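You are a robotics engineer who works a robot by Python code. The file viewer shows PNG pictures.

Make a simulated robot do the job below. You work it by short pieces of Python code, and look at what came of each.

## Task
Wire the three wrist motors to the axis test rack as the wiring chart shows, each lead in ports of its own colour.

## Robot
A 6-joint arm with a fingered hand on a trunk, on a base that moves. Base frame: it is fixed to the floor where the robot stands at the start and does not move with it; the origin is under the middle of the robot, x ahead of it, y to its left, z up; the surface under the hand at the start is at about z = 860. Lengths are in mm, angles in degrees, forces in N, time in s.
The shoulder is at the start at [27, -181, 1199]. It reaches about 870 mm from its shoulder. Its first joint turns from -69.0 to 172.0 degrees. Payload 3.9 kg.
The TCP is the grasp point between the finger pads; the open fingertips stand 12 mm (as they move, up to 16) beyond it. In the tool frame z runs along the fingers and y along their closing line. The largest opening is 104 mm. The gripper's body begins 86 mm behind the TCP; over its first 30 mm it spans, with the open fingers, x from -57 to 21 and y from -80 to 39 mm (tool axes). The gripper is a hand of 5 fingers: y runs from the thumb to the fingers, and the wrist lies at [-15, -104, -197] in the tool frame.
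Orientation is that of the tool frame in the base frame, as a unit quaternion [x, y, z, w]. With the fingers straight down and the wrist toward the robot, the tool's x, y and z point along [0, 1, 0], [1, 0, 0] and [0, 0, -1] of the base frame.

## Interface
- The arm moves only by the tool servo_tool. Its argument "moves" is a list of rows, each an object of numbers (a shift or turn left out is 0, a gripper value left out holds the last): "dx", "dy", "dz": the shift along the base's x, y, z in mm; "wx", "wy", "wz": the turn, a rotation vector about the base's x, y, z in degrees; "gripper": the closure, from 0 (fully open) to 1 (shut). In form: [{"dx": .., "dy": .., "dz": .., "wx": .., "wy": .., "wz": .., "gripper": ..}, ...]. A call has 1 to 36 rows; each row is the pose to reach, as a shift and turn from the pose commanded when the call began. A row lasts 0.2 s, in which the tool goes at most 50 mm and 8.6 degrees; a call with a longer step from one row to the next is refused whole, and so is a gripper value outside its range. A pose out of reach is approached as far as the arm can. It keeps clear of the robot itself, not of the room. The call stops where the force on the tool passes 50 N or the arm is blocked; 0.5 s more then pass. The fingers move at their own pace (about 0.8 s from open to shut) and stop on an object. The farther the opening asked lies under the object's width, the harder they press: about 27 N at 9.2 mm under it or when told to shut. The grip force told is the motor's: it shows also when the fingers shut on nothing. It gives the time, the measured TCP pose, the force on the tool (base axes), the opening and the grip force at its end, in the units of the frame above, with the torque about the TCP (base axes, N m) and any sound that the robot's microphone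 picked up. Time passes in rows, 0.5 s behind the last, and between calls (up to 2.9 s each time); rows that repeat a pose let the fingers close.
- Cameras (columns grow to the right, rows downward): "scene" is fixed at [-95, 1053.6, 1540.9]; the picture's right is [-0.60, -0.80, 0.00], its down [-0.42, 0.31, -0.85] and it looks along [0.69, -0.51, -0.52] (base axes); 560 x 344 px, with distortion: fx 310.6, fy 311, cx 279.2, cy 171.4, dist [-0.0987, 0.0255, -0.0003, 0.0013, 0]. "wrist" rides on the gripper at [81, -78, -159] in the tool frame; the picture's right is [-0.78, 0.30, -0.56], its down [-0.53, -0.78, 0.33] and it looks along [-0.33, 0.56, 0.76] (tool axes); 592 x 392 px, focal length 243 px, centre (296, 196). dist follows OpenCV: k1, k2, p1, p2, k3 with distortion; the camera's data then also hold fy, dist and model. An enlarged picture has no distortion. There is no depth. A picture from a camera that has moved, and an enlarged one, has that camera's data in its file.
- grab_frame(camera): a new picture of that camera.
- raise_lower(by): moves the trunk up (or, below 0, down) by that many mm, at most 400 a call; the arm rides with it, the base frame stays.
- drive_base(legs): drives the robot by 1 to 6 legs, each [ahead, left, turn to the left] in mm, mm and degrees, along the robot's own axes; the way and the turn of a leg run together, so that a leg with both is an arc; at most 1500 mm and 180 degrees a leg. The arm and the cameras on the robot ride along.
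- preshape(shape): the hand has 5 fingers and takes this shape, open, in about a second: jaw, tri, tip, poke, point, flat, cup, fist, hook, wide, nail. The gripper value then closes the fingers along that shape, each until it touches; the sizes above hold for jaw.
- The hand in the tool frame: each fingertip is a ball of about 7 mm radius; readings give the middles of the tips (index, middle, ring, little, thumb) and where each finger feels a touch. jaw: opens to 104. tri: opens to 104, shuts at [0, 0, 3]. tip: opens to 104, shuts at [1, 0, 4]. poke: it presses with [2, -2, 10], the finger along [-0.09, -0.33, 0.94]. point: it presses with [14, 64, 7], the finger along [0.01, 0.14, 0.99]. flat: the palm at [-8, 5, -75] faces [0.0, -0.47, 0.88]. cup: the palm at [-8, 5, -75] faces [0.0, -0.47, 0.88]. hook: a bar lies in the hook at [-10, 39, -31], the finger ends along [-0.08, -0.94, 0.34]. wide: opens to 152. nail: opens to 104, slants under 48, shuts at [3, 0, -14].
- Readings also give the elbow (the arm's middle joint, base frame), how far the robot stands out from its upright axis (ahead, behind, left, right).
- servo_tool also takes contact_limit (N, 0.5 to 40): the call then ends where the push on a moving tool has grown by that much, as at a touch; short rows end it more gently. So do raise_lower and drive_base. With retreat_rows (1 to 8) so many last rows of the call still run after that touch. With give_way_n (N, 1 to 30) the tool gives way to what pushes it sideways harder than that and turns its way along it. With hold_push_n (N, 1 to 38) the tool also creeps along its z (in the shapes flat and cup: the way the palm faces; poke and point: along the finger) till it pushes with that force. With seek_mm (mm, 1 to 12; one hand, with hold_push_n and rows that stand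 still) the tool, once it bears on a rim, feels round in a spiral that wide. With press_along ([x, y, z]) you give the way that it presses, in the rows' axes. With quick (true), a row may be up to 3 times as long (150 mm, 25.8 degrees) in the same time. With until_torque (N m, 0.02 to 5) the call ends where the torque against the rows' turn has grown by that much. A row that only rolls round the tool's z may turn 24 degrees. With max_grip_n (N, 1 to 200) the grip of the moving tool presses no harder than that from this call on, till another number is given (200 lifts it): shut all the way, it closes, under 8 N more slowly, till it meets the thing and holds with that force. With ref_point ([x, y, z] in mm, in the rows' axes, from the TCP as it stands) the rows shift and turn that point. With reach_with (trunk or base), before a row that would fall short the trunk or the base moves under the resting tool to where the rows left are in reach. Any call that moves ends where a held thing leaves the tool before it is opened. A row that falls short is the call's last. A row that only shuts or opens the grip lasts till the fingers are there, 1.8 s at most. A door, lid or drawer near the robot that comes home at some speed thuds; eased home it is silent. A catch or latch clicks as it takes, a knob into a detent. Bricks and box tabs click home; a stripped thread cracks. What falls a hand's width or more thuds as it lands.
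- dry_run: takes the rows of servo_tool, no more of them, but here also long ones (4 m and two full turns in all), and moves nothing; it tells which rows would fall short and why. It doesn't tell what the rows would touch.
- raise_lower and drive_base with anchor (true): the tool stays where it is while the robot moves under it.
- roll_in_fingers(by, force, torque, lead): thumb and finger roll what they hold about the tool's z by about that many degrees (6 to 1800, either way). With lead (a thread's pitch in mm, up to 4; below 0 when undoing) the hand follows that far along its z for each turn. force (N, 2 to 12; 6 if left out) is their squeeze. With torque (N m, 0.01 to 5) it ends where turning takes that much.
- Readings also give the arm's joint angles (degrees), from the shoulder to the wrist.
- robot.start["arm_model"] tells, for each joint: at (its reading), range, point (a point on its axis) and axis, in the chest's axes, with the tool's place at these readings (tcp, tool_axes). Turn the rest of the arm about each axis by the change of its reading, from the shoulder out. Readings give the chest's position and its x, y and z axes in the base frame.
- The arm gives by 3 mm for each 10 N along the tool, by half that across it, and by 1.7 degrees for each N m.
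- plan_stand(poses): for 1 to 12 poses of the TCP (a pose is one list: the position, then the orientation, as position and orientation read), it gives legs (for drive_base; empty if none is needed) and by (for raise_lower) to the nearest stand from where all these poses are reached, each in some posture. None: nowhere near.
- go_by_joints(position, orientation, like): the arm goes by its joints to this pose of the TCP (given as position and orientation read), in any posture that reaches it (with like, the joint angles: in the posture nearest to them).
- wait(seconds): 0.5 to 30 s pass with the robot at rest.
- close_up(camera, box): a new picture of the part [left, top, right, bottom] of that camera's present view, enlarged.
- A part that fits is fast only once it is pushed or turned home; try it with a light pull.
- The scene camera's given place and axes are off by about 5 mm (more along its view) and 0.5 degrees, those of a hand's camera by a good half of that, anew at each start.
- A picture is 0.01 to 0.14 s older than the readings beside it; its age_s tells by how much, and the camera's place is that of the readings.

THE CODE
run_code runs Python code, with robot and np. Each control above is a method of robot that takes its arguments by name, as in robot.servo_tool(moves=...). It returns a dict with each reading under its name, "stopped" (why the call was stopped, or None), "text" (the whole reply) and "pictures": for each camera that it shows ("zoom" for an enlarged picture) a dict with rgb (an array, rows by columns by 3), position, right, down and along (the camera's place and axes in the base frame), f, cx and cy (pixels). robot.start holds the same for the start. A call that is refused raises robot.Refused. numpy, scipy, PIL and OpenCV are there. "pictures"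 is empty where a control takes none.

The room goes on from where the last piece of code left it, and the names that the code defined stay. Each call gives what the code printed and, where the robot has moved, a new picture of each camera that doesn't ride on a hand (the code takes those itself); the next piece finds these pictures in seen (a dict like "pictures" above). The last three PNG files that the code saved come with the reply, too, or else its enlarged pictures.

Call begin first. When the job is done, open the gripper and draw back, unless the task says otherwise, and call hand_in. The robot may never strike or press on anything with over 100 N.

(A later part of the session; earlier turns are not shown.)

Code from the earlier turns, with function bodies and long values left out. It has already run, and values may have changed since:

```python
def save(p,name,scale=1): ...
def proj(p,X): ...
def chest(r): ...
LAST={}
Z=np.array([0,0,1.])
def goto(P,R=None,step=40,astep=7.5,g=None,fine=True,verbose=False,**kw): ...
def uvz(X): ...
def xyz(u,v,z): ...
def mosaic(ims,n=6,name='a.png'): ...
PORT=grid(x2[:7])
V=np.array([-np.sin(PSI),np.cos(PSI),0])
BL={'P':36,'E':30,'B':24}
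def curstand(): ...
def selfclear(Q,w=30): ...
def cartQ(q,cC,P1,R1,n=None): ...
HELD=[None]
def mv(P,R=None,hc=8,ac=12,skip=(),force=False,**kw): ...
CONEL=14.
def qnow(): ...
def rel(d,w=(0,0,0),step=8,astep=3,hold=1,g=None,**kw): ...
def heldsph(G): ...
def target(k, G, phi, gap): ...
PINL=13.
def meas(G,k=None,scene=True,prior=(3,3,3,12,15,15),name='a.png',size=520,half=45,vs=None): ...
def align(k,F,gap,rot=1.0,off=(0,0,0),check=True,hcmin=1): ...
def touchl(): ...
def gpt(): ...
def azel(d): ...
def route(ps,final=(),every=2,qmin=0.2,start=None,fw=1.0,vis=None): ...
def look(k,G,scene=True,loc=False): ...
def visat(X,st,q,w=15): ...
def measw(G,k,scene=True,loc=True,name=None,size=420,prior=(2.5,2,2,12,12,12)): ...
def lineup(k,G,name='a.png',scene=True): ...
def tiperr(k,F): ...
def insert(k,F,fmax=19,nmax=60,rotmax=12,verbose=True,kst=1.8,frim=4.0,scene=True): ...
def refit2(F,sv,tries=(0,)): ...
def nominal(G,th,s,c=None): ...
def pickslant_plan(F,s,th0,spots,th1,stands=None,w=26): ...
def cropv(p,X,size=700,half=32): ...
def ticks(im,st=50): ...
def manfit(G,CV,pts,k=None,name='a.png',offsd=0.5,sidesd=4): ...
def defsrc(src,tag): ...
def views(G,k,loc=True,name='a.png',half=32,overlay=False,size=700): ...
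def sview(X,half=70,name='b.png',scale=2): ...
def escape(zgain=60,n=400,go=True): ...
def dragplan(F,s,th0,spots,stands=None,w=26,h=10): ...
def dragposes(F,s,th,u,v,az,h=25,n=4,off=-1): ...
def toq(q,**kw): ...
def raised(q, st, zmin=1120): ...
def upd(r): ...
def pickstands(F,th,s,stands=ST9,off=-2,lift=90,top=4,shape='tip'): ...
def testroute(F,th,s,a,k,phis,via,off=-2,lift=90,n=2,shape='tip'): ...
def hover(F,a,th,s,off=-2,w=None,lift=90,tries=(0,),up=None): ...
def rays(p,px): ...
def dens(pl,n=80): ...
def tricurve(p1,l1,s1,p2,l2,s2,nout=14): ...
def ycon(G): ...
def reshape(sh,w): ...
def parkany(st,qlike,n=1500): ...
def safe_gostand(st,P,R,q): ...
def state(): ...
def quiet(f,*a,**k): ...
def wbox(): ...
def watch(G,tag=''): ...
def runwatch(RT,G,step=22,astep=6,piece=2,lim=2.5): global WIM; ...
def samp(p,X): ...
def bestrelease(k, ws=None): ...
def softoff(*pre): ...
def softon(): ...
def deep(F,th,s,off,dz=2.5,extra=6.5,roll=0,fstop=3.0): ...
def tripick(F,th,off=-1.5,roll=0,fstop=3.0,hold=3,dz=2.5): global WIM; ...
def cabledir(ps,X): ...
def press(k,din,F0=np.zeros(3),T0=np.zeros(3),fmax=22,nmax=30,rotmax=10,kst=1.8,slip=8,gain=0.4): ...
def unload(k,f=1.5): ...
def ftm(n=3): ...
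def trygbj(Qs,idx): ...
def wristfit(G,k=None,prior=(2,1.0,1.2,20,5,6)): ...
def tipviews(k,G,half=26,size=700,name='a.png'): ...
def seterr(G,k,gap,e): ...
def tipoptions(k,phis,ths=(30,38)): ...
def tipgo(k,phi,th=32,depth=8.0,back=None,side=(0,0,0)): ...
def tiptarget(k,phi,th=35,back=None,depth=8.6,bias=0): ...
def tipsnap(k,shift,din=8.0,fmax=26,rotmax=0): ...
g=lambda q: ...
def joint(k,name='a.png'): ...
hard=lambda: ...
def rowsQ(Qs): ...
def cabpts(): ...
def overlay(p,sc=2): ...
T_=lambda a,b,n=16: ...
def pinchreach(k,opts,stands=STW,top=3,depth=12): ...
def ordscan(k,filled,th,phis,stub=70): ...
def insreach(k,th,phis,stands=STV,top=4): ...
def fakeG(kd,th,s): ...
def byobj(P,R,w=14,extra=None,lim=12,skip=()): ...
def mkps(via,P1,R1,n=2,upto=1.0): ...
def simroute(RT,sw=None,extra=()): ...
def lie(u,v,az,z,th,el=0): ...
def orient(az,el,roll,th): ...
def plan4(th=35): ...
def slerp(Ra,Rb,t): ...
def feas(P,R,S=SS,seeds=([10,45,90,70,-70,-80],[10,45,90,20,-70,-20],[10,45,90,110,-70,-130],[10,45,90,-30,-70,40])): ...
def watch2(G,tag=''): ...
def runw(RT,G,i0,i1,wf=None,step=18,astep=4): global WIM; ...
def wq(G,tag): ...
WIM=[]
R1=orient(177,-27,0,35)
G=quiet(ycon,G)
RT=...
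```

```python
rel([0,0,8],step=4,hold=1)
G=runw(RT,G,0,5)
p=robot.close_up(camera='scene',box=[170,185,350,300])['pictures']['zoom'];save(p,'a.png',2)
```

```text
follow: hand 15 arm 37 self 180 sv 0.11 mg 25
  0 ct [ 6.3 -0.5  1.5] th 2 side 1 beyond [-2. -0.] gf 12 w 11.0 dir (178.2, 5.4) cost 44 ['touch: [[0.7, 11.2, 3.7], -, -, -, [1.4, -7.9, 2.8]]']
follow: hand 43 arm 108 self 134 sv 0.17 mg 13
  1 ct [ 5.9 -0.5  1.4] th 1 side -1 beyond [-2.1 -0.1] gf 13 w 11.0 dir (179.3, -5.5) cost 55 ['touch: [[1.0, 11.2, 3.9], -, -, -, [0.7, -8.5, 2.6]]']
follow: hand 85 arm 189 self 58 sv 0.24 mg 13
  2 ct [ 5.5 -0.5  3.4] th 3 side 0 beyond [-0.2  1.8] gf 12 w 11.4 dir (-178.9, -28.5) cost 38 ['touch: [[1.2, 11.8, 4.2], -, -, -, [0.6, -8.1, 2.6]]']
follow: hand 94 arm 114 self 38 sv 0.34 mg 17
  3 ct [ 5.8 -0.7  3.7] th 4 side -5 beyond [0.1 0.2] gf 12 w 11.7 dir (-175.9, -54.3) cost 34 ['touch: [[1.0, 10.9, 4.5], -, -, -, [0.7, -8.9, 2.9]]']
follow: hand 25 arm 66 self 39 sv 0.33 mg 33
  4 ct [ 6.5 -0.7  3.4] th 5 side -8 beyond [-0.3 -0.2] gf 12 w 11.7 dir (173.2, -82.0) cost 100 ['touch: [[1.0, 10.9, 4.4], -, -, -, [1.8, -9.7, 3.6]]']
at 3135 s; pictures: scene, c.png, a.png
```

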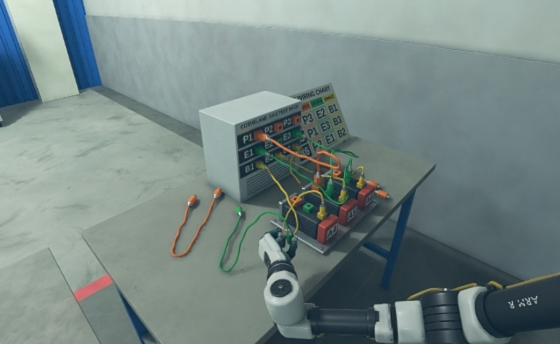

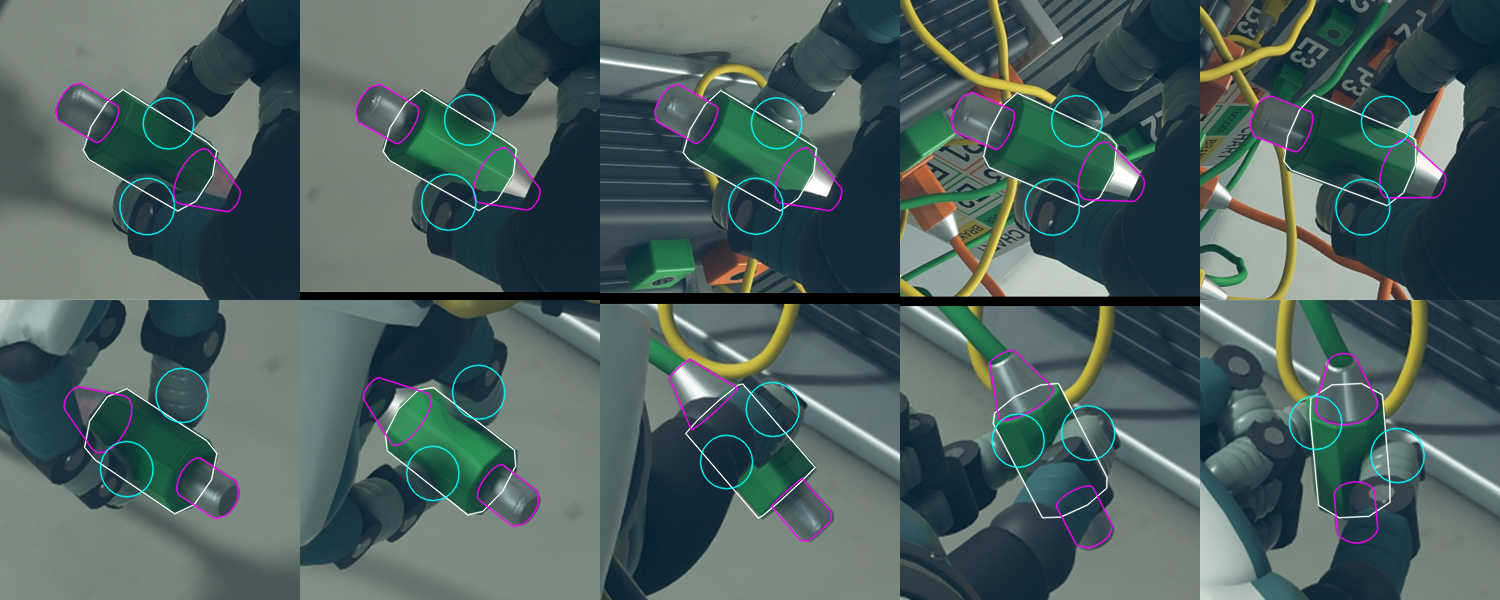

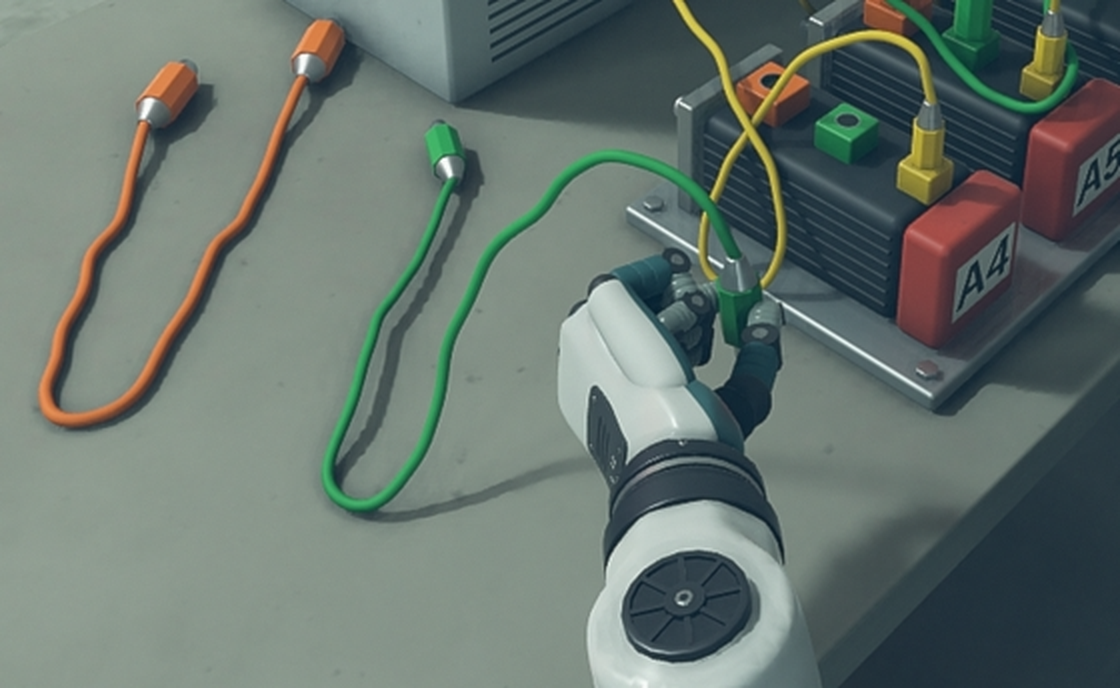

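```python
k='A4E'
for phi in (-70,-80,-90):
    for th in (6,15,30):
        Gf=fakeG('E',th,1);print(phi,th,byobj(*target(k,Gf,phi,-13),skip=(k,),lim=25))
phi=-82;P1,R1=target(k,G,phi,9);print(uvz(P1))
ps=[(xyz(520,560,1003),R1),(P1+V*80,R1)]
ex=[(P1,R1),target(k,G,phi,-14),target(k,fakeG('E',32,1),phi,-14)]
softoff('A4B');RT=route(ps,ex,every=1,vis=1);softon();simroute(RT,extra=ex)
```

```text
-70 6 {'table': (19.1, 'table', 48), 'm4': (22.6, 'm4', 13), 'A4P': (21.0, 'A4P', 2), 'A4B': (13.9, 'A4B', 11), 'CA4B': (-3.5, 'CA4B_21', 2), 'plugA4B': (5.2, 'plugA4B', 11)}
-70 15 {'A4P': (22.4, 'A4P', 2), 'A4B': (17.9, 'A4B', 10), 'CA4B': (-3.6, 'CA4B_21', 2), 'plugA4B': (4.8, 'plugA4B', 11)}
-70 30 {'A4P': (23.7, 'A4P', 0), 'A4B': (22.0, 'A4B', 10), 'CA4B': (-4.0, 'CA4B_21', 2), 'plugA4B': (3.0, 'plugA4B', 11)}
-80 6 {'table': (19.1, 'table', 48), 'm4': (24.4, 'm4', 12), 'A4P': (18.4, 'A4P', 2), 'A4B': (16.6, 'A4B', 10), 'CA4B': (-6.9, 'CA4B_21', 2), 'plugA4B': (9.2, 'plugA4B', 10)}
-80 15 {'A4P': (20.0, 'A4P', 2), 'A4B': (18.9, 'A4B', 10), 'CA4B': (-6.9, 'CA4B_21', 2), 'plugA4B': (9.1, 'plugA4B', 10)}
-80 30 {'A4P': (22.5, 'A4P', 1), 'A4B': (22.7, 'A4B', 10), 'CA4B': (-7.1, 'CA4B_21', 2), 'plugA4B': (9.0, 'plugA4B', 10)}
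-90 6 {'table': (19.1, 'table', 48), 'm4': (24.9, 'm4', 4), 'A4P': (16.7, 'A4P', 2), 'A4B': (19.0, 'A4B', 10), 'CA4B': (-12.5, 'CA4B_20', 4), 'plugA4B': (13.3, 'plugA4B', 10)}
-90 15 {'A4P': (18.4, 'A4P', 2), 'A4B': (21.0, 'A4B', 10), 'CA4B': (-9.6, 'CA4B_21', 2), 'plugA4B': (13.2, 'plugA4B', 10)}
-90 30 {'A4P': (21.4, 'A4P', 2), 'A4B': (24.2, 'A4B', 10), 'CA4B': (-9.6, 'CA4B_21', 2), 'plugA4B': (12.6, 'plugA4B', 10)}
[555.4 419.9 999.4]
route 1.65 path 0.68 final 1.72 [(2, [-200.0, 725.0, 42.0, 1340.0])] [ 10.  43.  65. -24. -64.  18.]
 p0 arm (58.8, 'table', 15) sv 0.30 mg 35 self 42 [ 13.  29.  57. -67. -72.  26.]
 p1 arm (55.0, 'table', 15) sv 0.23 mg 24 self 58 [ 16.  35.  46. -66. -64.  32.]
sw2 arm (54.2, 'table', 15) sv 0.23 mg 20 self 53 [ 23.  28.  42. -73. -67.  30.]
 p2 arm (54.2, 'table', 15) sv 0.23 mg 20 self 53 [ 15.  35.  46. -65. -64.  33.]
 p3 arm (34.9, 'table', 15) sv 0.20 mg 17 self 85 [ 18.  34.  39. -70. -62.  38.]
 p4 arm (34.9, 'table', 15) sv 0.20 mg 17 self 85 [ 10.  43.  65. -24. -64.  18.]
at 3135 s; pictures: none, as the robot has not moved
```

```python
RT=dict(RT,sw=[(1,np.array([-160,750,42,1340.]))]);simroute(RT,extra=ex)
G=runw(RT,G,0,2)
p=sview(PORT[k]+Z*30+V*30,45,'a.png')
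```

```text
p0 arm (58.8, 'table', 15) sv 0.30 mg 35 self 42 [ 13.  29.  57. -67. -72.  26.]
sw1 arm (56.8, 'table', 15) sv 0.30 mg 36 self 25 [ 11.  23.  65. -70. -77.  21.]
 p1 arm (52.6, 'table', 15) sv 0.30 mg 36 self 25 [ 11.  30.  58. -66. -72.  26.]
 p2 arm (52.6, 'table', 15) sv 0.28 mg 36 self 63 [  3.  39.  60. -57. -69.  31.]
 p3 arm (33.3, 'table', 15) sv 0.27 mg 32 self 97 [  5.  37.  54. -61. -67.  35.]
 p4 arm (33.3, 'table', 15) sv 0.27 mg 32 self 97 [ -5.  50.  78. -17. -69.  26.]
follow: hand 27 arm 59 self 42 sv 0.29 mg 34
  0 ct [ 6.1 -1.6  2.5] th 11 side -8 beyond [-1.8 -2. ] gf 12 w 10.8 dir (-85.2, -83.8) cost 51 ['touch: [[1.5, 10.7, 3.7], -, -, -, [0.9, -9.5, 3.3]]']
follow: hand 27 arm 52 self 24 sv 0.29 mg 35
  1 ct [ 5.3 -1.1  5.1] th 35 side -14 beyond [-0.7 -1.7] gf 13 w 9.7 dir (-97.7, -59.7) cost 58 ['touch: [[3.3, 11.0, 3.8], -, -, -, [1.9, -9.0, 3.6]]']
CHECK gf 12.8 w 9.7 I [ 2.7 11.4  4.2] M [ -7.4  -2.5 -59.1] T [ -1.1 -13.7   2.8] [-0.8, -0.6, -0.4]
at 3148 s; pictures: scene, c.png, a.png
```

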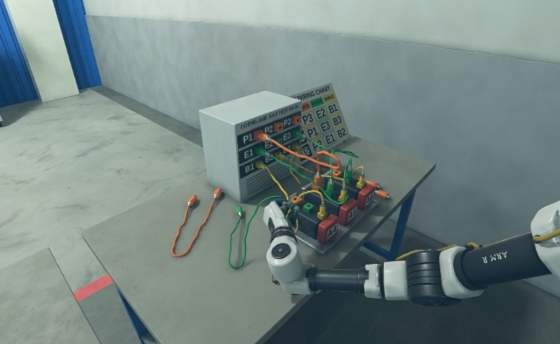

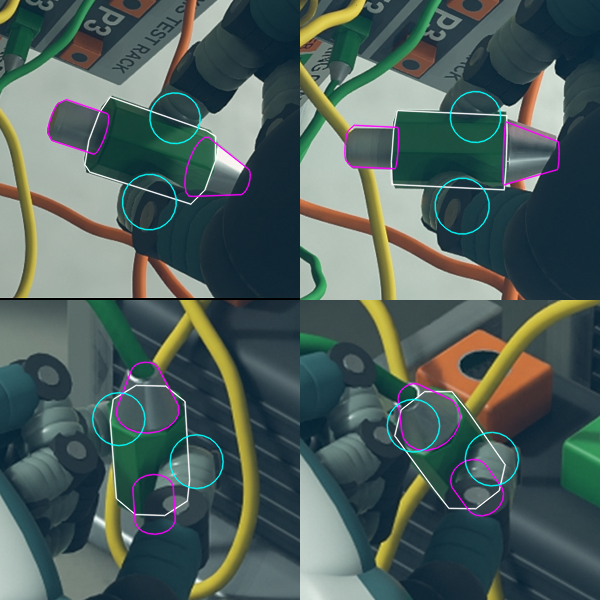

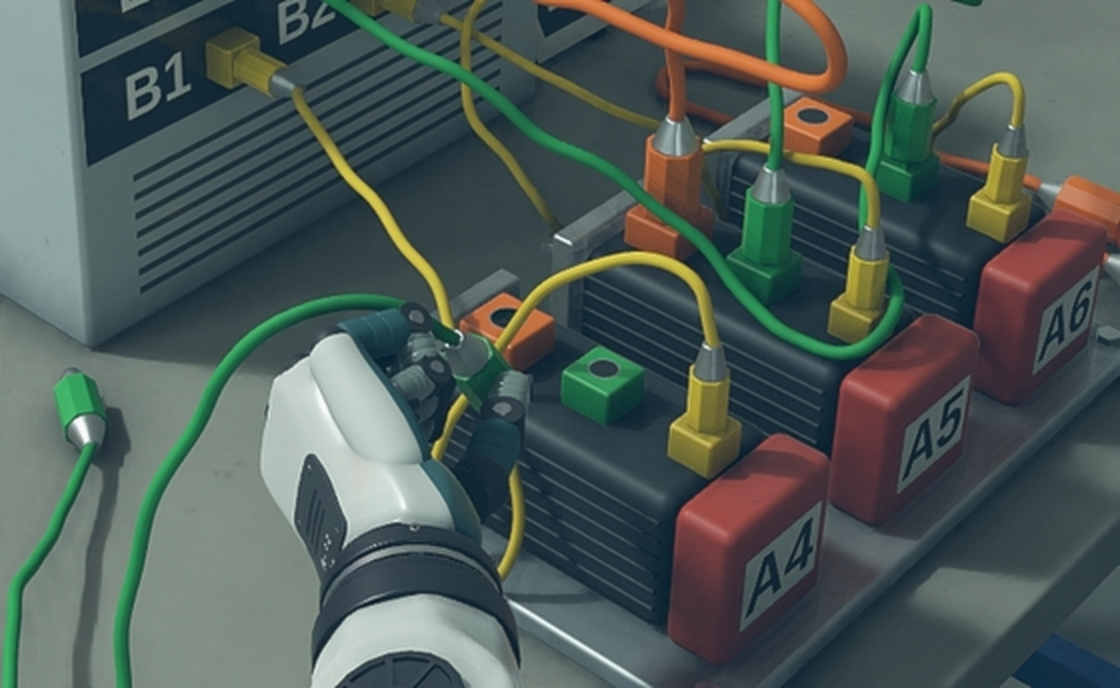

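```python
phi=-95;P1,R1=target(k,G,phi,12)
Q=cartQ(qnow(),chest(LAST),P1+V*80,R1);print(Q[-1],byobj(P1+V*80,R1,lim=20),byobj(*target(k,G,phi,-13),skip=(k,),lim=20))
WIM=[];mv(P1+V*80,R1,step=10,astep=4,hc=3);G=watch2(G,'a');upd(robot.wait(seconds=4));G=watch2(G,'b');mosaic(WIM,name='c.png')
p=sview(PORT[k]+Z*30+V*50,45,'a.png')
```

```text
[ 12.5  34.7  71.2 -39.5 -79.1  33.8] {} {'A4B': (19.4, 'A4B', 10), 'CA4B': (-12.9, 'CA4B_22', 2), 'plugA4B': (12.0, 'plugA4B', 10)}
  a ct [ 5.  -1.1  5.7] th 34 side -15 beyond [-0.1 -1.1] gf 12 w 9.7 dir (138.0, -88.6) cost 33 ['touch: [[3.6, 11.6, 3.8], -, -, -, [0.4, -9.0, 3.5]]']
  b ct [ 5.2 -1.1  4.4] th 38 side -15 beyond [-1.3 -2.5] gf 12 w 9.6 dir (-118.3, -87.1) cost 24 ['touch: [[3.1, 10.2, 4.0], -, -, -, [0.2, -9.5, 2.9]]']
at 3154 s; pictures: scene, c.png, a.png
```

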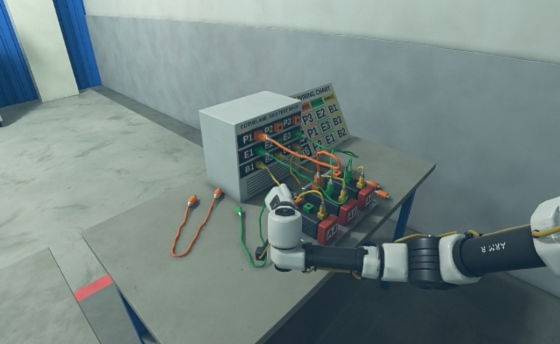

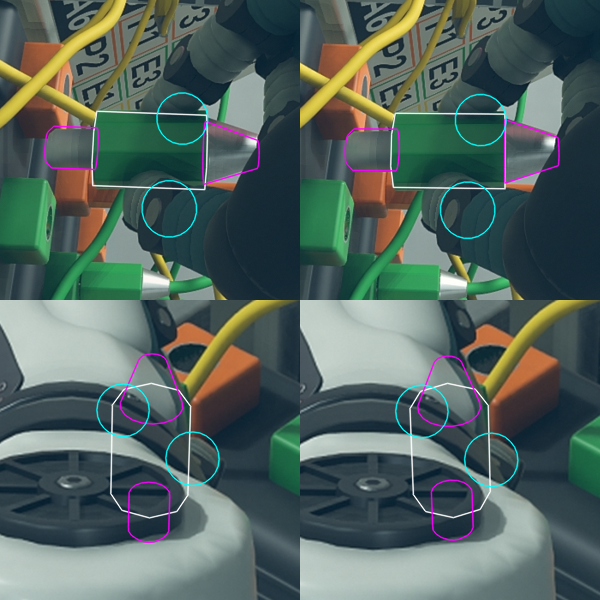

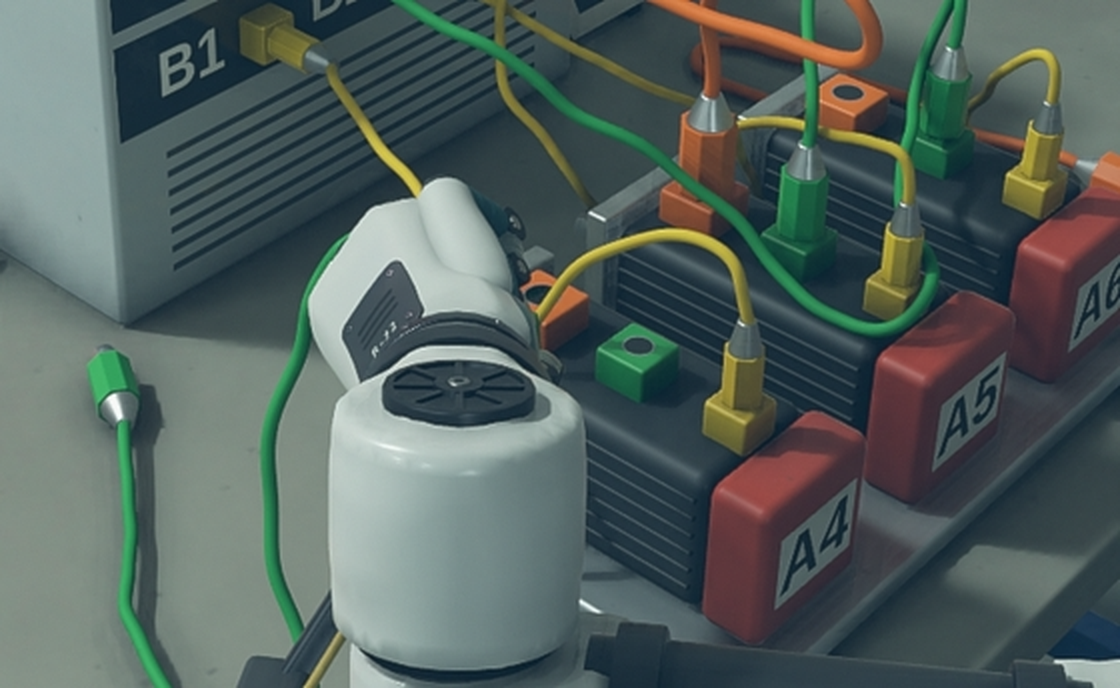

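```python
for ph in (-70,-80,-95,-105,-115):
    P1,R1=target(k,G,ph,6);Q=cartQ(qnow(),chest(LAST),P1,R1)
    if Q is None: print(ph,'none');continue
    print(ph,Q[-1].round(),visat(PORT[k]+Z*8,np.array(curstand()),Q[-1]),byobj(*target(k,G,ph,-13),skip=(k,),lim=15),selfclear(Q[-1:]))
```

```text
-70 [-39.  74.  88. -18. -56.  73.] True {'CA4B': (-7.3, 'CA4B_22', 2), 'plugA4B': (-3.0, 'plugA4B', 11)} [225.]
-80 [-19.  59.  85. -19. -64.  53.] False {'CA4B': (-10.3, 'CA4B_22', 2), 'plugA4B': (4.2, 'plugA4B', 11)} [200.7]
-95 [ -1.  48.  75. -25. -75.  43.] False {'CA4B': (-13.2, 'CA4B_22', 2), 'plugA4B': (11.3, 'plugA4B', 10)} [152.]
-105 [ 10.  43.  66. -30. -80.  42.] False {'CA4B': (-10.8, 'CA4B_22', 2)} [129.1]
-115 [ 20.  39.  54. -36. -84.  44.] True {'CA4B': (-8.5, 'CA4B_22', 3)} [114.7]
at 3154 s; pictures: none, as the robot has not moved
```

```python
phi=-116;P1,R1=target(k,G,phi,10)
print(byobj(P1+V*40,R1,lim=20))
softoff('A4B');mv(P1+V*65+Z*4,R1,step=10,astep=4,hc=3);mv(P1+V*35,R1,step=10,astep=4,hc=3)
print(state(),touchl(),uvz(LAST['force']))
G=measw(G,k,True,name='c.png',size=600,prior=(3,2,3,12,15,15))
p=sview(PORT[k]+Z*30+V*30,40,'a.png')
```

```text
{'CA4B': (11.2, 'CA4B_22', 0)}
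gf 12.0 w 9.6 I [ 2.7 11.4  4.2] M [ -7.4  -2.5 -59.1] T [ -2.  -14.4   3. ] ['touch: [[2.1, 11.0, 4.0], -, -, -, [-0.4, -8.6, 2.5]]'] [ 0.4 -0.8 -0.8]
  loc ['E2', 'P2', 'P3'] tcp shift [ 0.5 -0.2 -0.1] sd [0.9 1.  1.1] rms 0.05
in hand c [ 3.5 -1.   6.2] theta 37.9 side -12.1 | sd [0.1 0.8 0.8 1.9 1.  1.1] cost 39
  tip-port uvz [-0.6 31.9 11.6] axis [   5.   -2. -100.] tilt 3.2
    off [-0.4 -0.7  0.6]
at 3157 s; pictures: scene, c.png, a.png
```

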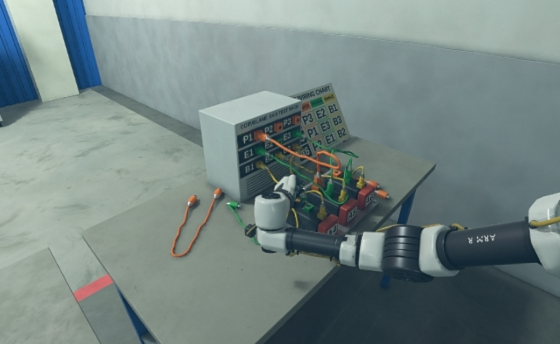

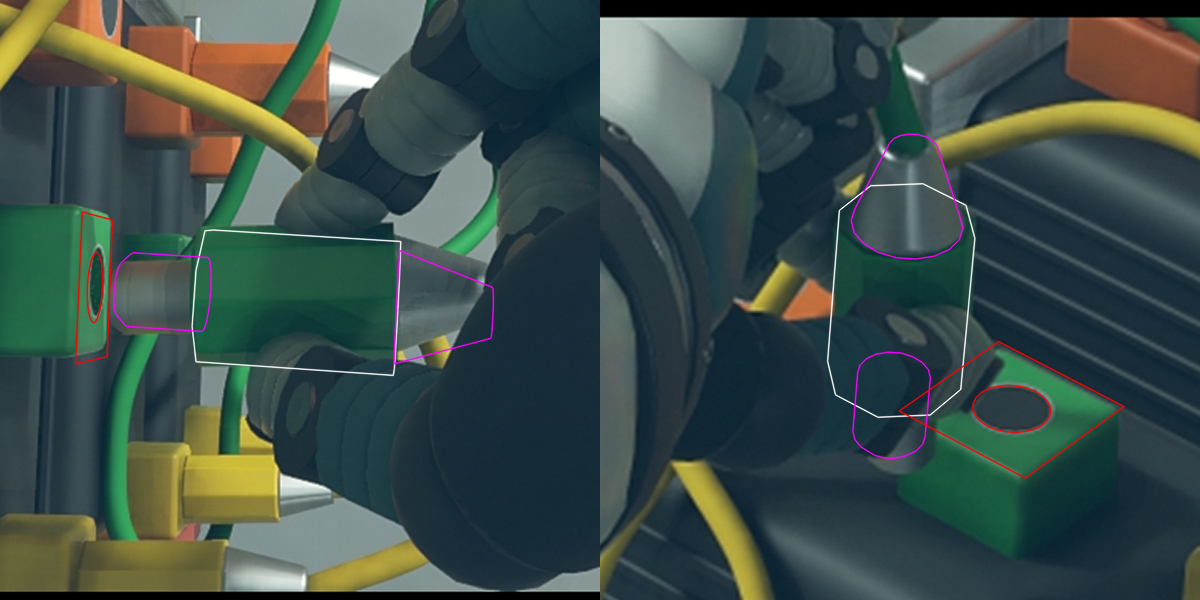

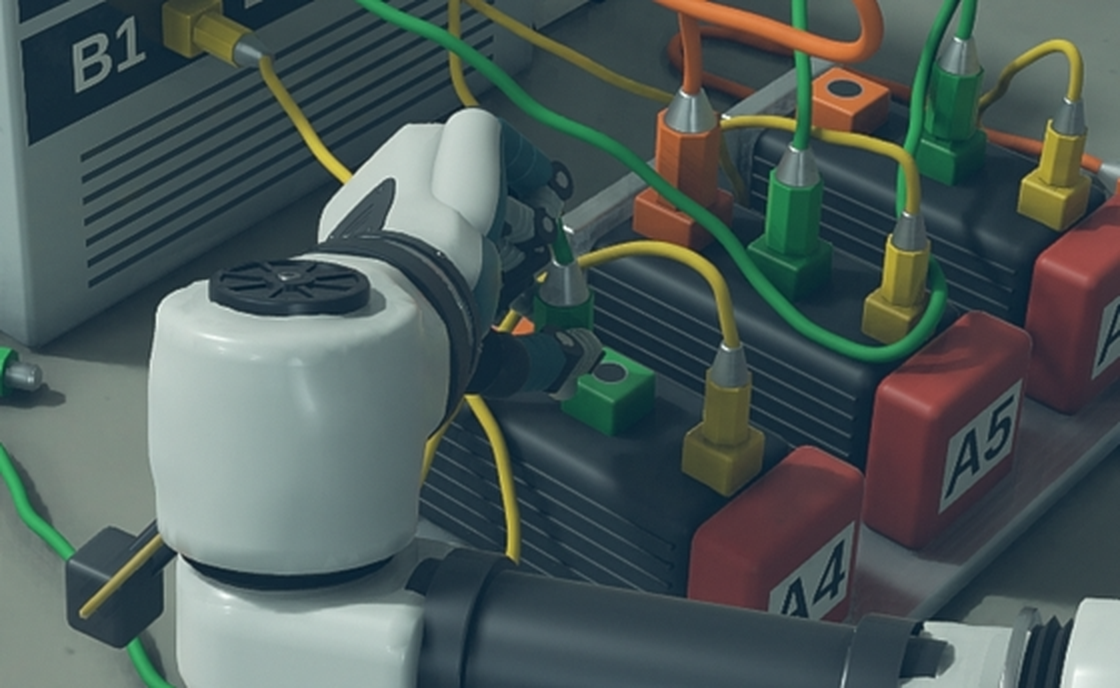

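```python
CV=[cropv(p,G['c']+G['R'][:,0]*3,800,36) for p in G['vs']];mosaic([(255*(q['rgb']/255.)**0.6).astype('uint8') for q in CV],name='a.png')
T={'top':-BL['E']/2-CONEL,'base':-BL['E']/2,'face':BL['E']/2,'tip':BL['E']/2+PINL}
for i,q in enumerate(CV): print({n:proj(q,G['c']-(G['off'] if i==0 else 0)+G['R'][:,0]*t).round().tolist() for n,t in T.items()},proj(q,PORT[k]).round())
```

```text
{'top': [746.0, 419.0], 'base': [588.0, 409.0], 'face': [266.0, 388.0], 'tip': [124.0, 378.0]} [ 83. 376.]
{'top': [424.0, 122.0], 'base': [413.0, 247.0], 'face': [392.0, 499.0], 'tip': [382.0, 609.0]} [588. 555.]
at 3157 s; pictures: a.png
```

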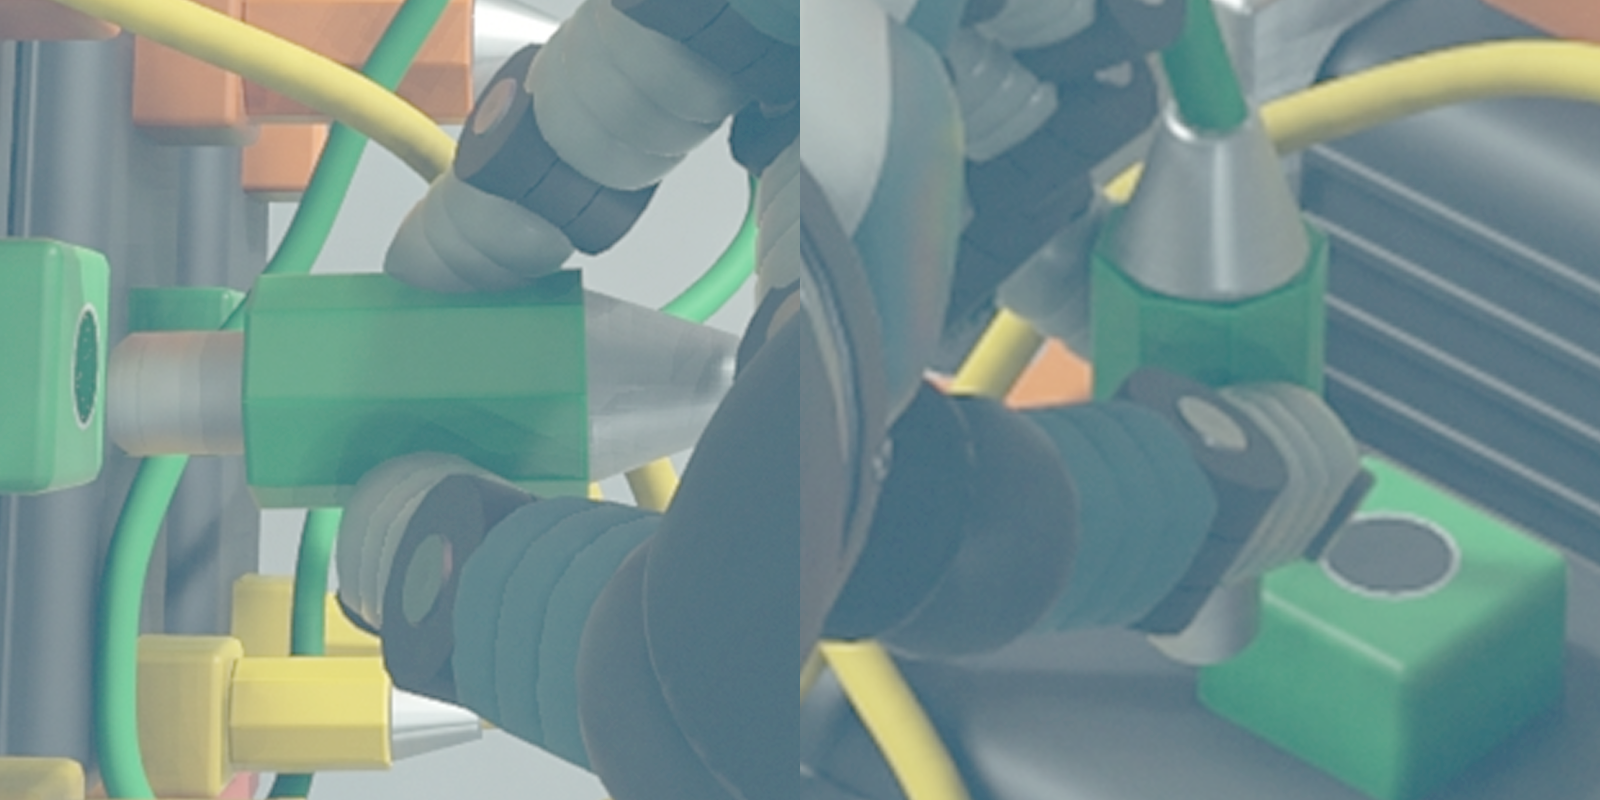

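```python
G=manfit(G,CV,[(0,'tip',116,394,0.4),(0,'face',257,392,0.4),(0,'base',586,385,0.4),(1,'top',413,117,0.4),(1,'base',411,245,0.5),(1,'tip',403,634,0.5)],k,sidesd=20,offsd=1.0,name=None)
align(k,G,7);print(state(),touchl(),uvz(LAST['mean force']))
def views2(G,k,loc=True,half=34,size=800):
    vs,Pc,Rc=look(k,G,True,loc);F=dict(G,vs=vs,Pc=Pc,Rc=Rc,c=Pc+Rc@G['ct'],R=Rc@G['Rt']);kd=G['kd']
    CV=[cropv(p,F['c']+F['R'][:,0]*6,size,half) for p in vs];T={'top':-BL[kd]/2-CONEL,'base':-BL[kd]/2,'face':BL[kd]/2,'tip':BL[kd]/2+PINL}
    for i,q in enumerate(CV): print('  view',i,{n:proj(q,F['c']+F['R'][:,0]*t).round().tolist() for n,t in T.items()},'port',proj(q,PORT[k]).round())
    mosaic([(255*(q['rgb']/255.)**0.6).astype('uint8') for q in CV],name='a.png');gap,e=tiperr(k,F);print('  predicted gap %.1f err %s'%(gap,uvz(e)));return F,CV
G,CV=views2(G,k)
```

```text
in hand c [3.7 0.1 7.3] theta 38.5 side -17.1 | sd [0.8 0.8 0.8 0.6 0.8] cost 2
  tip-port uvz [-2.7 31.7 10.1] axis [  -3.    1. -100.] tilt 1.9
   res [ 0.3  0.3  0.7  0.1 -1.2  0.1  0.1 -0.2 -0.2  0.5 -0.4 -0.4] off [-1.  -0.4 -0.3]
  align turn 1.9 shift [  1.6 -31.5  -3.1] | home: hand (22.2, 'plugA4B', 9) arm 108 mg 26 sv 0.23
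gf 12.1 w 9.6 I [ 2.7 11.4  4.2] M [ -7.4  -2.5 -59.1] T [ -2.  -14.4   3. ] ['touch: [[3.0, 11.8, 4.1], -, -, -, [0.1, -9.3, 3.5]]'] [ 0.3 -0.  -0.8]
  loc ['E2', 'P2', 'P3'] tcp shift [0.  1.5 0.5] sd [0.9 1.  1.2] rms 0.04
  view 0 {'top': [807.0, 391.0], 'base': [641.0, 395.0], 'face': [300.0, 402.0], 'tip': [149.0, 405.0]} port [ 74. 416.]
  view 1 {'top': [422.0, 62.0], 'base': [413.0, 201.0], 'face': [395.0, 481.0], 'tip': [387.0, 604.0]} port [406. 661.]
  predicted gap 6.9 err [0.8 2.2 0. ]
at 3159 s; pictures: scene, a.png
```

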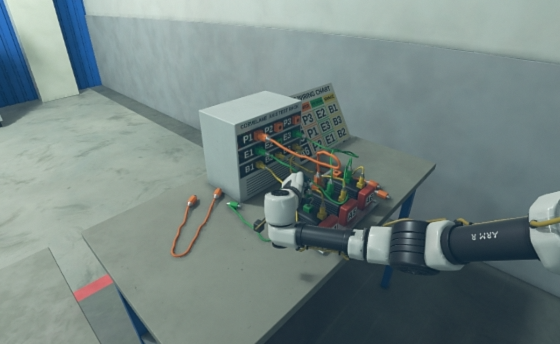

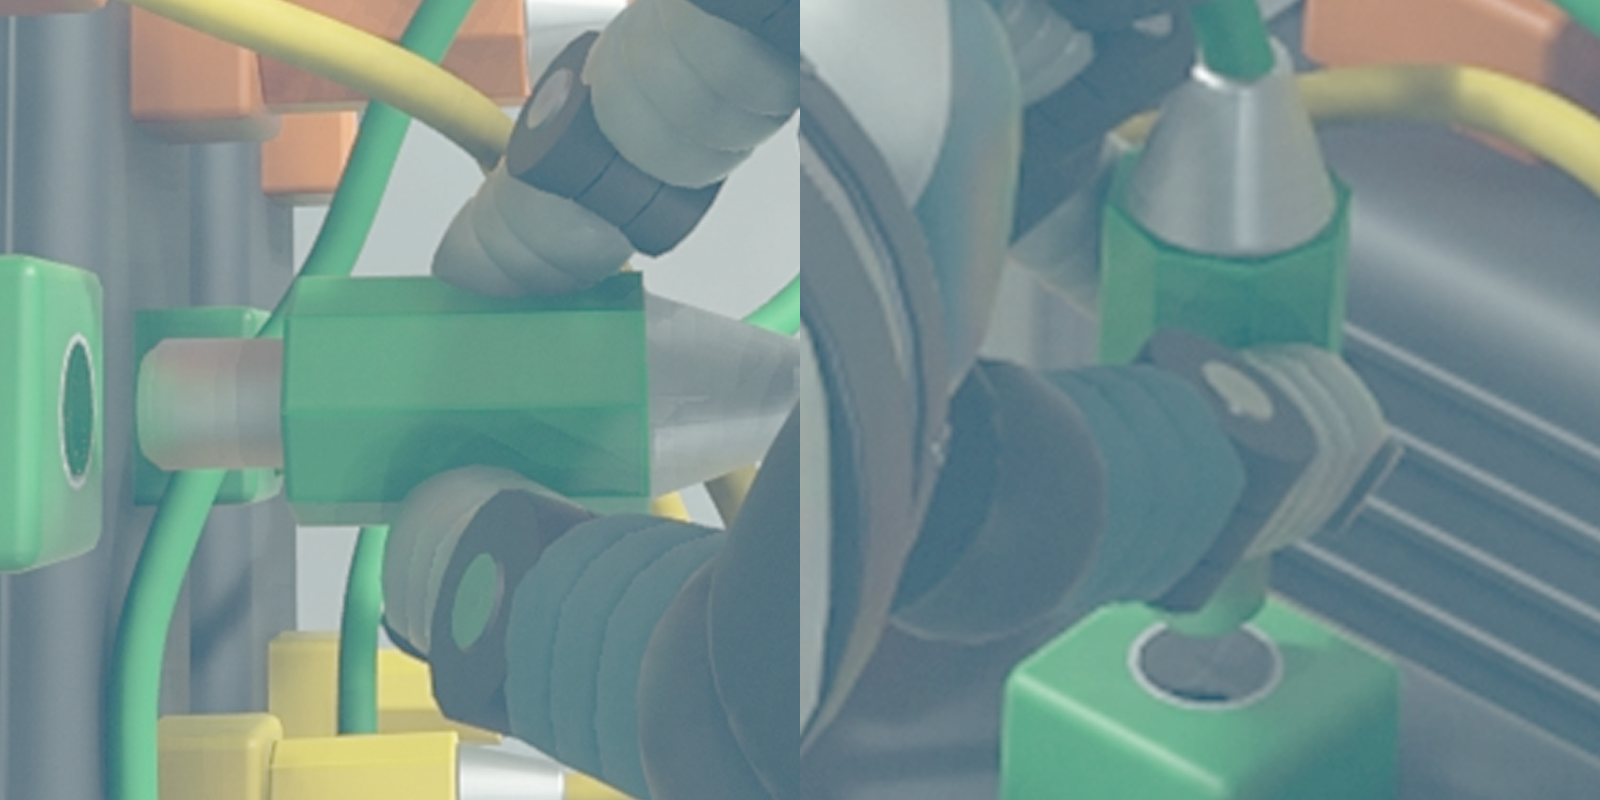

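```python
G=manfit(G,CV,[(0,'tip',143,410,0.3),(0,'face',295,407,0.4),(0,'base',645,397,0.4),(1,'top',437,62,0.5),(1,'base',432,197,0.5),(1,'tip',409,603,0.3)],k,sidesd=20,offsd=1.0,name=None)
de,F0,T0=enter(k,G);print(de,touchl())
G_,CV=views2(G,k,loc=False)
```

```text
in hand c [ 3.6 -0.1  7.9] theta 39.0 side -17.4 | sd [0.8 0.8 0.8 0.5 0.7] cost 3
  tip-port uvz [-0.4  0.8  6.9] axis [  -0.   -0. -100.] tilt 0.3
   res [ 0.9  0.3  0.5 -0.1 -1.6  0.   0.2 -0.2 -0.3  0.4 -0.3 -0.1] off [-0.8 -0.8  0.3]
  base [-0.3  0.1 -0.3]
  -1.0 in -1.0 Fax  0.1 Fy  0.1 Fa -0.6 gf 13 w 9.6 x [ 2.7 -7.4 -2. ] 
   0.5 in  0.2 Fax  0.5 Fy  0.2 Fa -0.3 gf 12 w 9.6 x [ 2.7 -7.4 -2. ] 
   2.0 in  1.6 Fax  0.6 Fy  0.1 Fa  0.1 gf 12 w 9.4 x [ 2.7 -7.4 -2. ] 
   3.5 in  3.1 Fax  0.7 Fy  0.0 Fa -0.5 gf 12 w 9.4 x [ 2.7 -7.4 -2. ] 
   5.0 in  3.9 Fax  1.8 Fy  1.5 Fa -1.1 gf 12 w 5.4 x [ 3.2 -7.4 -3.9] 
   5.9 in  4.5 Fax  2.3 Fy  0.5 Fa -1.6 gf 23 w 4.5 x [ 0.9 -8.1 -4.9] 
   6.8 in  5.5 Fax  2.1 Fy  0.8 Fa -1.4 gf 27 w 3.1 x [ 0.9 -8.1 -5.2] 
   7.7 in  5.8 Fax  3.1 Fy  1.2 Fa -1.7 gf 27 w 3.1 x [ 0.9 -8.1 -5.7] 
   8.6 in  6.2 Fax  3.8 Fy  1.6 Fa -2.3 gf 27 w 3.1 x [ 0.9 -8.1 -5.7] 
   9.5 in  7.2 Fax  3.6 Fy  1.1 Fa -1.7 gf 28 w 3.2 x [ 0.9 -8.1 -7.2] 
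  10.4 in  7.3 Fax  5.0 Fy  1.2 Fa -1.9 gf 27 w 3.2 x [ 0.9 -8.1 -7.2] 
  11.3 in  7.8 Fax  5.6 Fy  1.3 Fa -2.5 gf 27 w 3.2 x [ 0.9 -8.1 -7.2] 
  12.2 in  9.1 Fax  4.9 Fy  1.1 Fa -2.0 gf 27 w 3.1 x [ 0.9 -8.1 -7.2] 
  13.1 in  9.5 Fax  5.7 Fy  1.1 Fa -3.1 gf 27 w 3.1 x [ 0.9 -8.1 -8.2] 
9.547916666666671 ['touch: [[0.9, 10.3, 5.4], -, -, -, [-6.0, -7.7, 1.8]]']
  view 0 {'top': [807.0, 388.0], 'base': [641.0, 393.0], 'face': [301.0, 403.0], 'tip': [149.0, 407.0]} port [262. 457.]
  view 1 {'top': [420.0, 66.0], 'base': [412.0, 203.0], 'face': [395.0, 480.0], 'tip': [388.0, 602.0]} port [425. 537.]
  predicted gap -9.9 err [ 4.4 -1.3  0. ]
at 3173 s; pictures: scene, a.png
```

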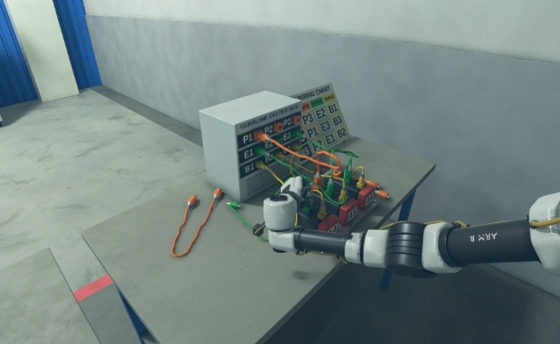

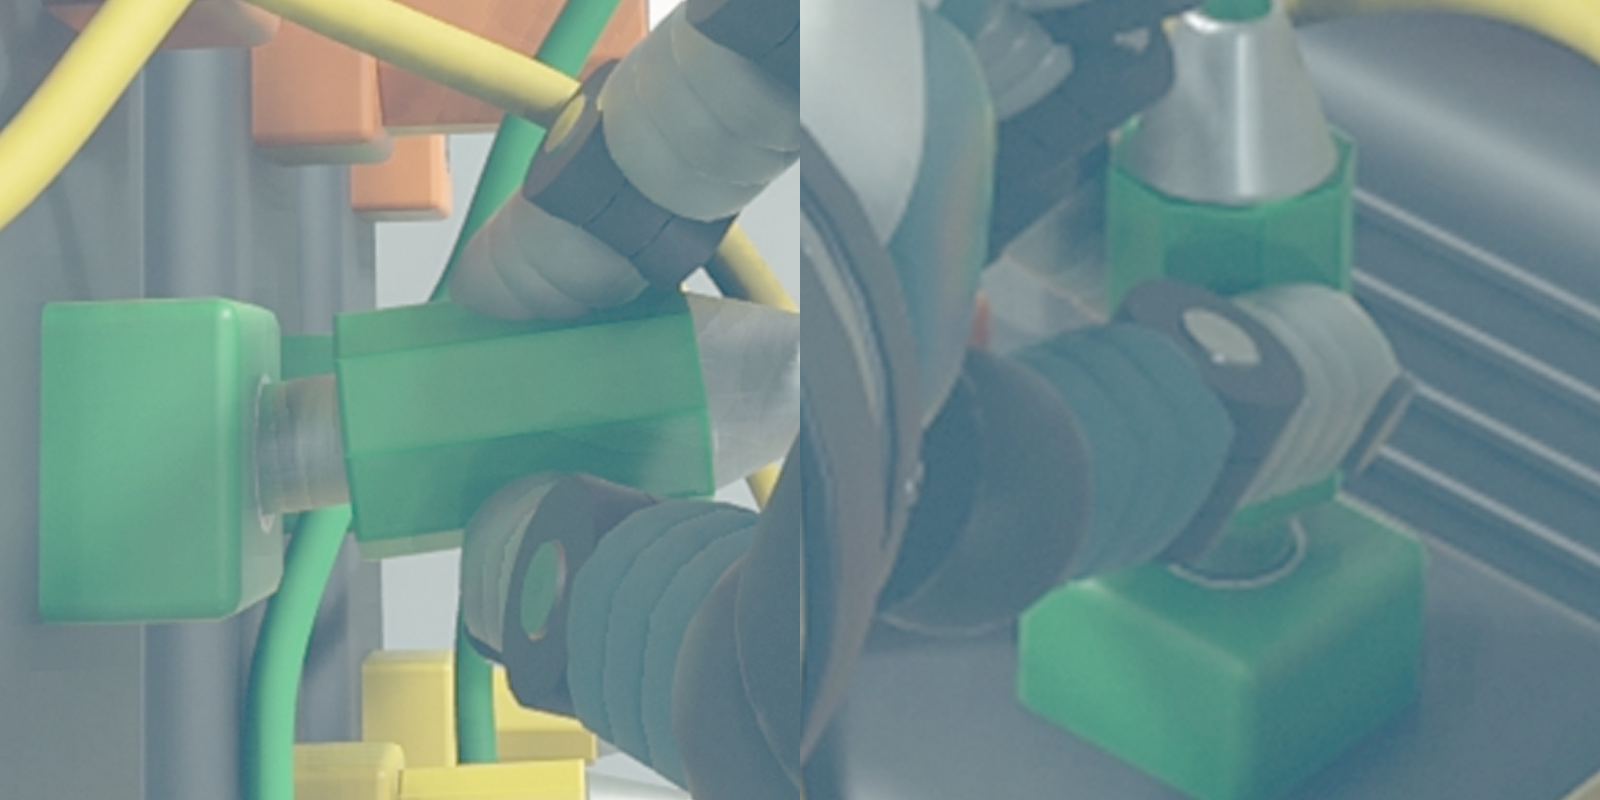

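```python
snap=press3(k,F0,T0,fmax=20,nhi=4,nmax=14,gain=0.45,ymax=8);print(snap,touchl())
G_,CV=views2(G,k,loc=False)
```

```text
1.2 (-4.1) Fax  7.4 Fy  2.2 Fa -3.0 | Fe y -3.1 a -0.6 | y -0.7 gf 27 w 3.1 x [ 0.9 -7.7] 
   1.7 (-3.8) Fax  7.8 Fy  2.8 Fa -2.9 | Fe y -2.2 a -0.6 | y -1.9 gf 27 w 3.1 x [ 0.8 -7.7] 
   2.9 (-3.3) Fax  8.6 Fy  4.1 Fa -2.7 | Fe y -1.3 a -0.9 | y -2.7 gf 27 w 3.1 x [ 0.8 -7.7] 
   4.1 (-2.3) Fax  8.9 Fy  4.1 Fa -2.8 | Fe y -1.3 a -1.2 | y -3.0 gf 27 w 3.1 x [ 0.8 -7.7] 
   5.3 (-2.8) Fax 11.4 Fy  4.1 Fa -3.7 | Fe y -2.5 a -0.7 | y -3.4 gf 27 w 3.1 x [ 0.8 -7.7] 
   5.8 (-2.2) Fax 11.3 Fy  5.2 Fa -2.6 | Fe y -1.3 a -0.4 | y -4.2 gf 26 w 3.0 x [ 1.7 -8. ] 
   7.0 (-1.4) Fax 11.8 Fy  5.5 Fa -3.1 | Fe y -2.4 a -1.3 | y -4.5 gf 27 w 3.0 x [ 1.7 -8. ] 
   8.2 (-0.9) Fax 12.7 Fy  4.6 Fa -3.4 | Fe y -3.3 a -0.6 | y -5.2 gf 27 w 3.0 x [ 1.4 -8.2] 
   8.7 (-0.3) Fax 12.6 Fy  5.5 Fa -3.7 | Fe y -2.4 a -0.4 | y -6.4 gf 27 w 2.8 x [-0.4 -9.3] 
   9.9 ( 0.2) Fax 13.6 Fy  5.3 Fa -3.3 | Fe y -2.6 a -0.8 | y -7.1 gf 27 w 3.1 x [-0.4 -9.1] 
  10.4 ( 0.5) Fax 13.9 Fy  5.6 Fa -3.3 | Fe y -2.7 a -1.7 | y -7.9 gf 27 w 3.1 x [ 0.3 -8.9] 
  10.9 ( 1.0) Fax 13.9 Fy  5.5 Fa -3.3 | Fe y -2.7 a -0.6 | y -8.0 gf 27 w 3.1 x [ 0.3 -8.9] 
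  11.4 ( 1.6) Fax 13.7 Fy  5.2 Fa -3.3 | Fe y -2.2 a -1.2 | y -8.0 gf 28 w 3.1 x [ 0.3 -8.9] 
  12.6 ( 1.7) Fax 15.2 Fy  4.6 Fa -3.9 | Fe y -3.7 a -2.1 | y -8.0 gf 27 w 3.1 x [ 0.3 -9. ] 
False ['touch: [[0.7, 14.9, 6.9], -, -, -, [-8.2, -2.8, 0.7]]']
  view 0 {'top': [807.0, 388.0], 'base': [641.0, 393.0], 'face': [301.0, 403.0], 'tip': [149.0, 407.0]} port [362. 385.]
  view 1 {'top': [422.0, 71.0], 'base': [413.0, 206.0], 'face': [395.0, 479.0], 'tip': [387.0, 599.0]} port [405. 411.]
  predicted gap -18.0 err [-1.2  2.5  0. ]
at 3198 s; pictures: scene, a.png
```

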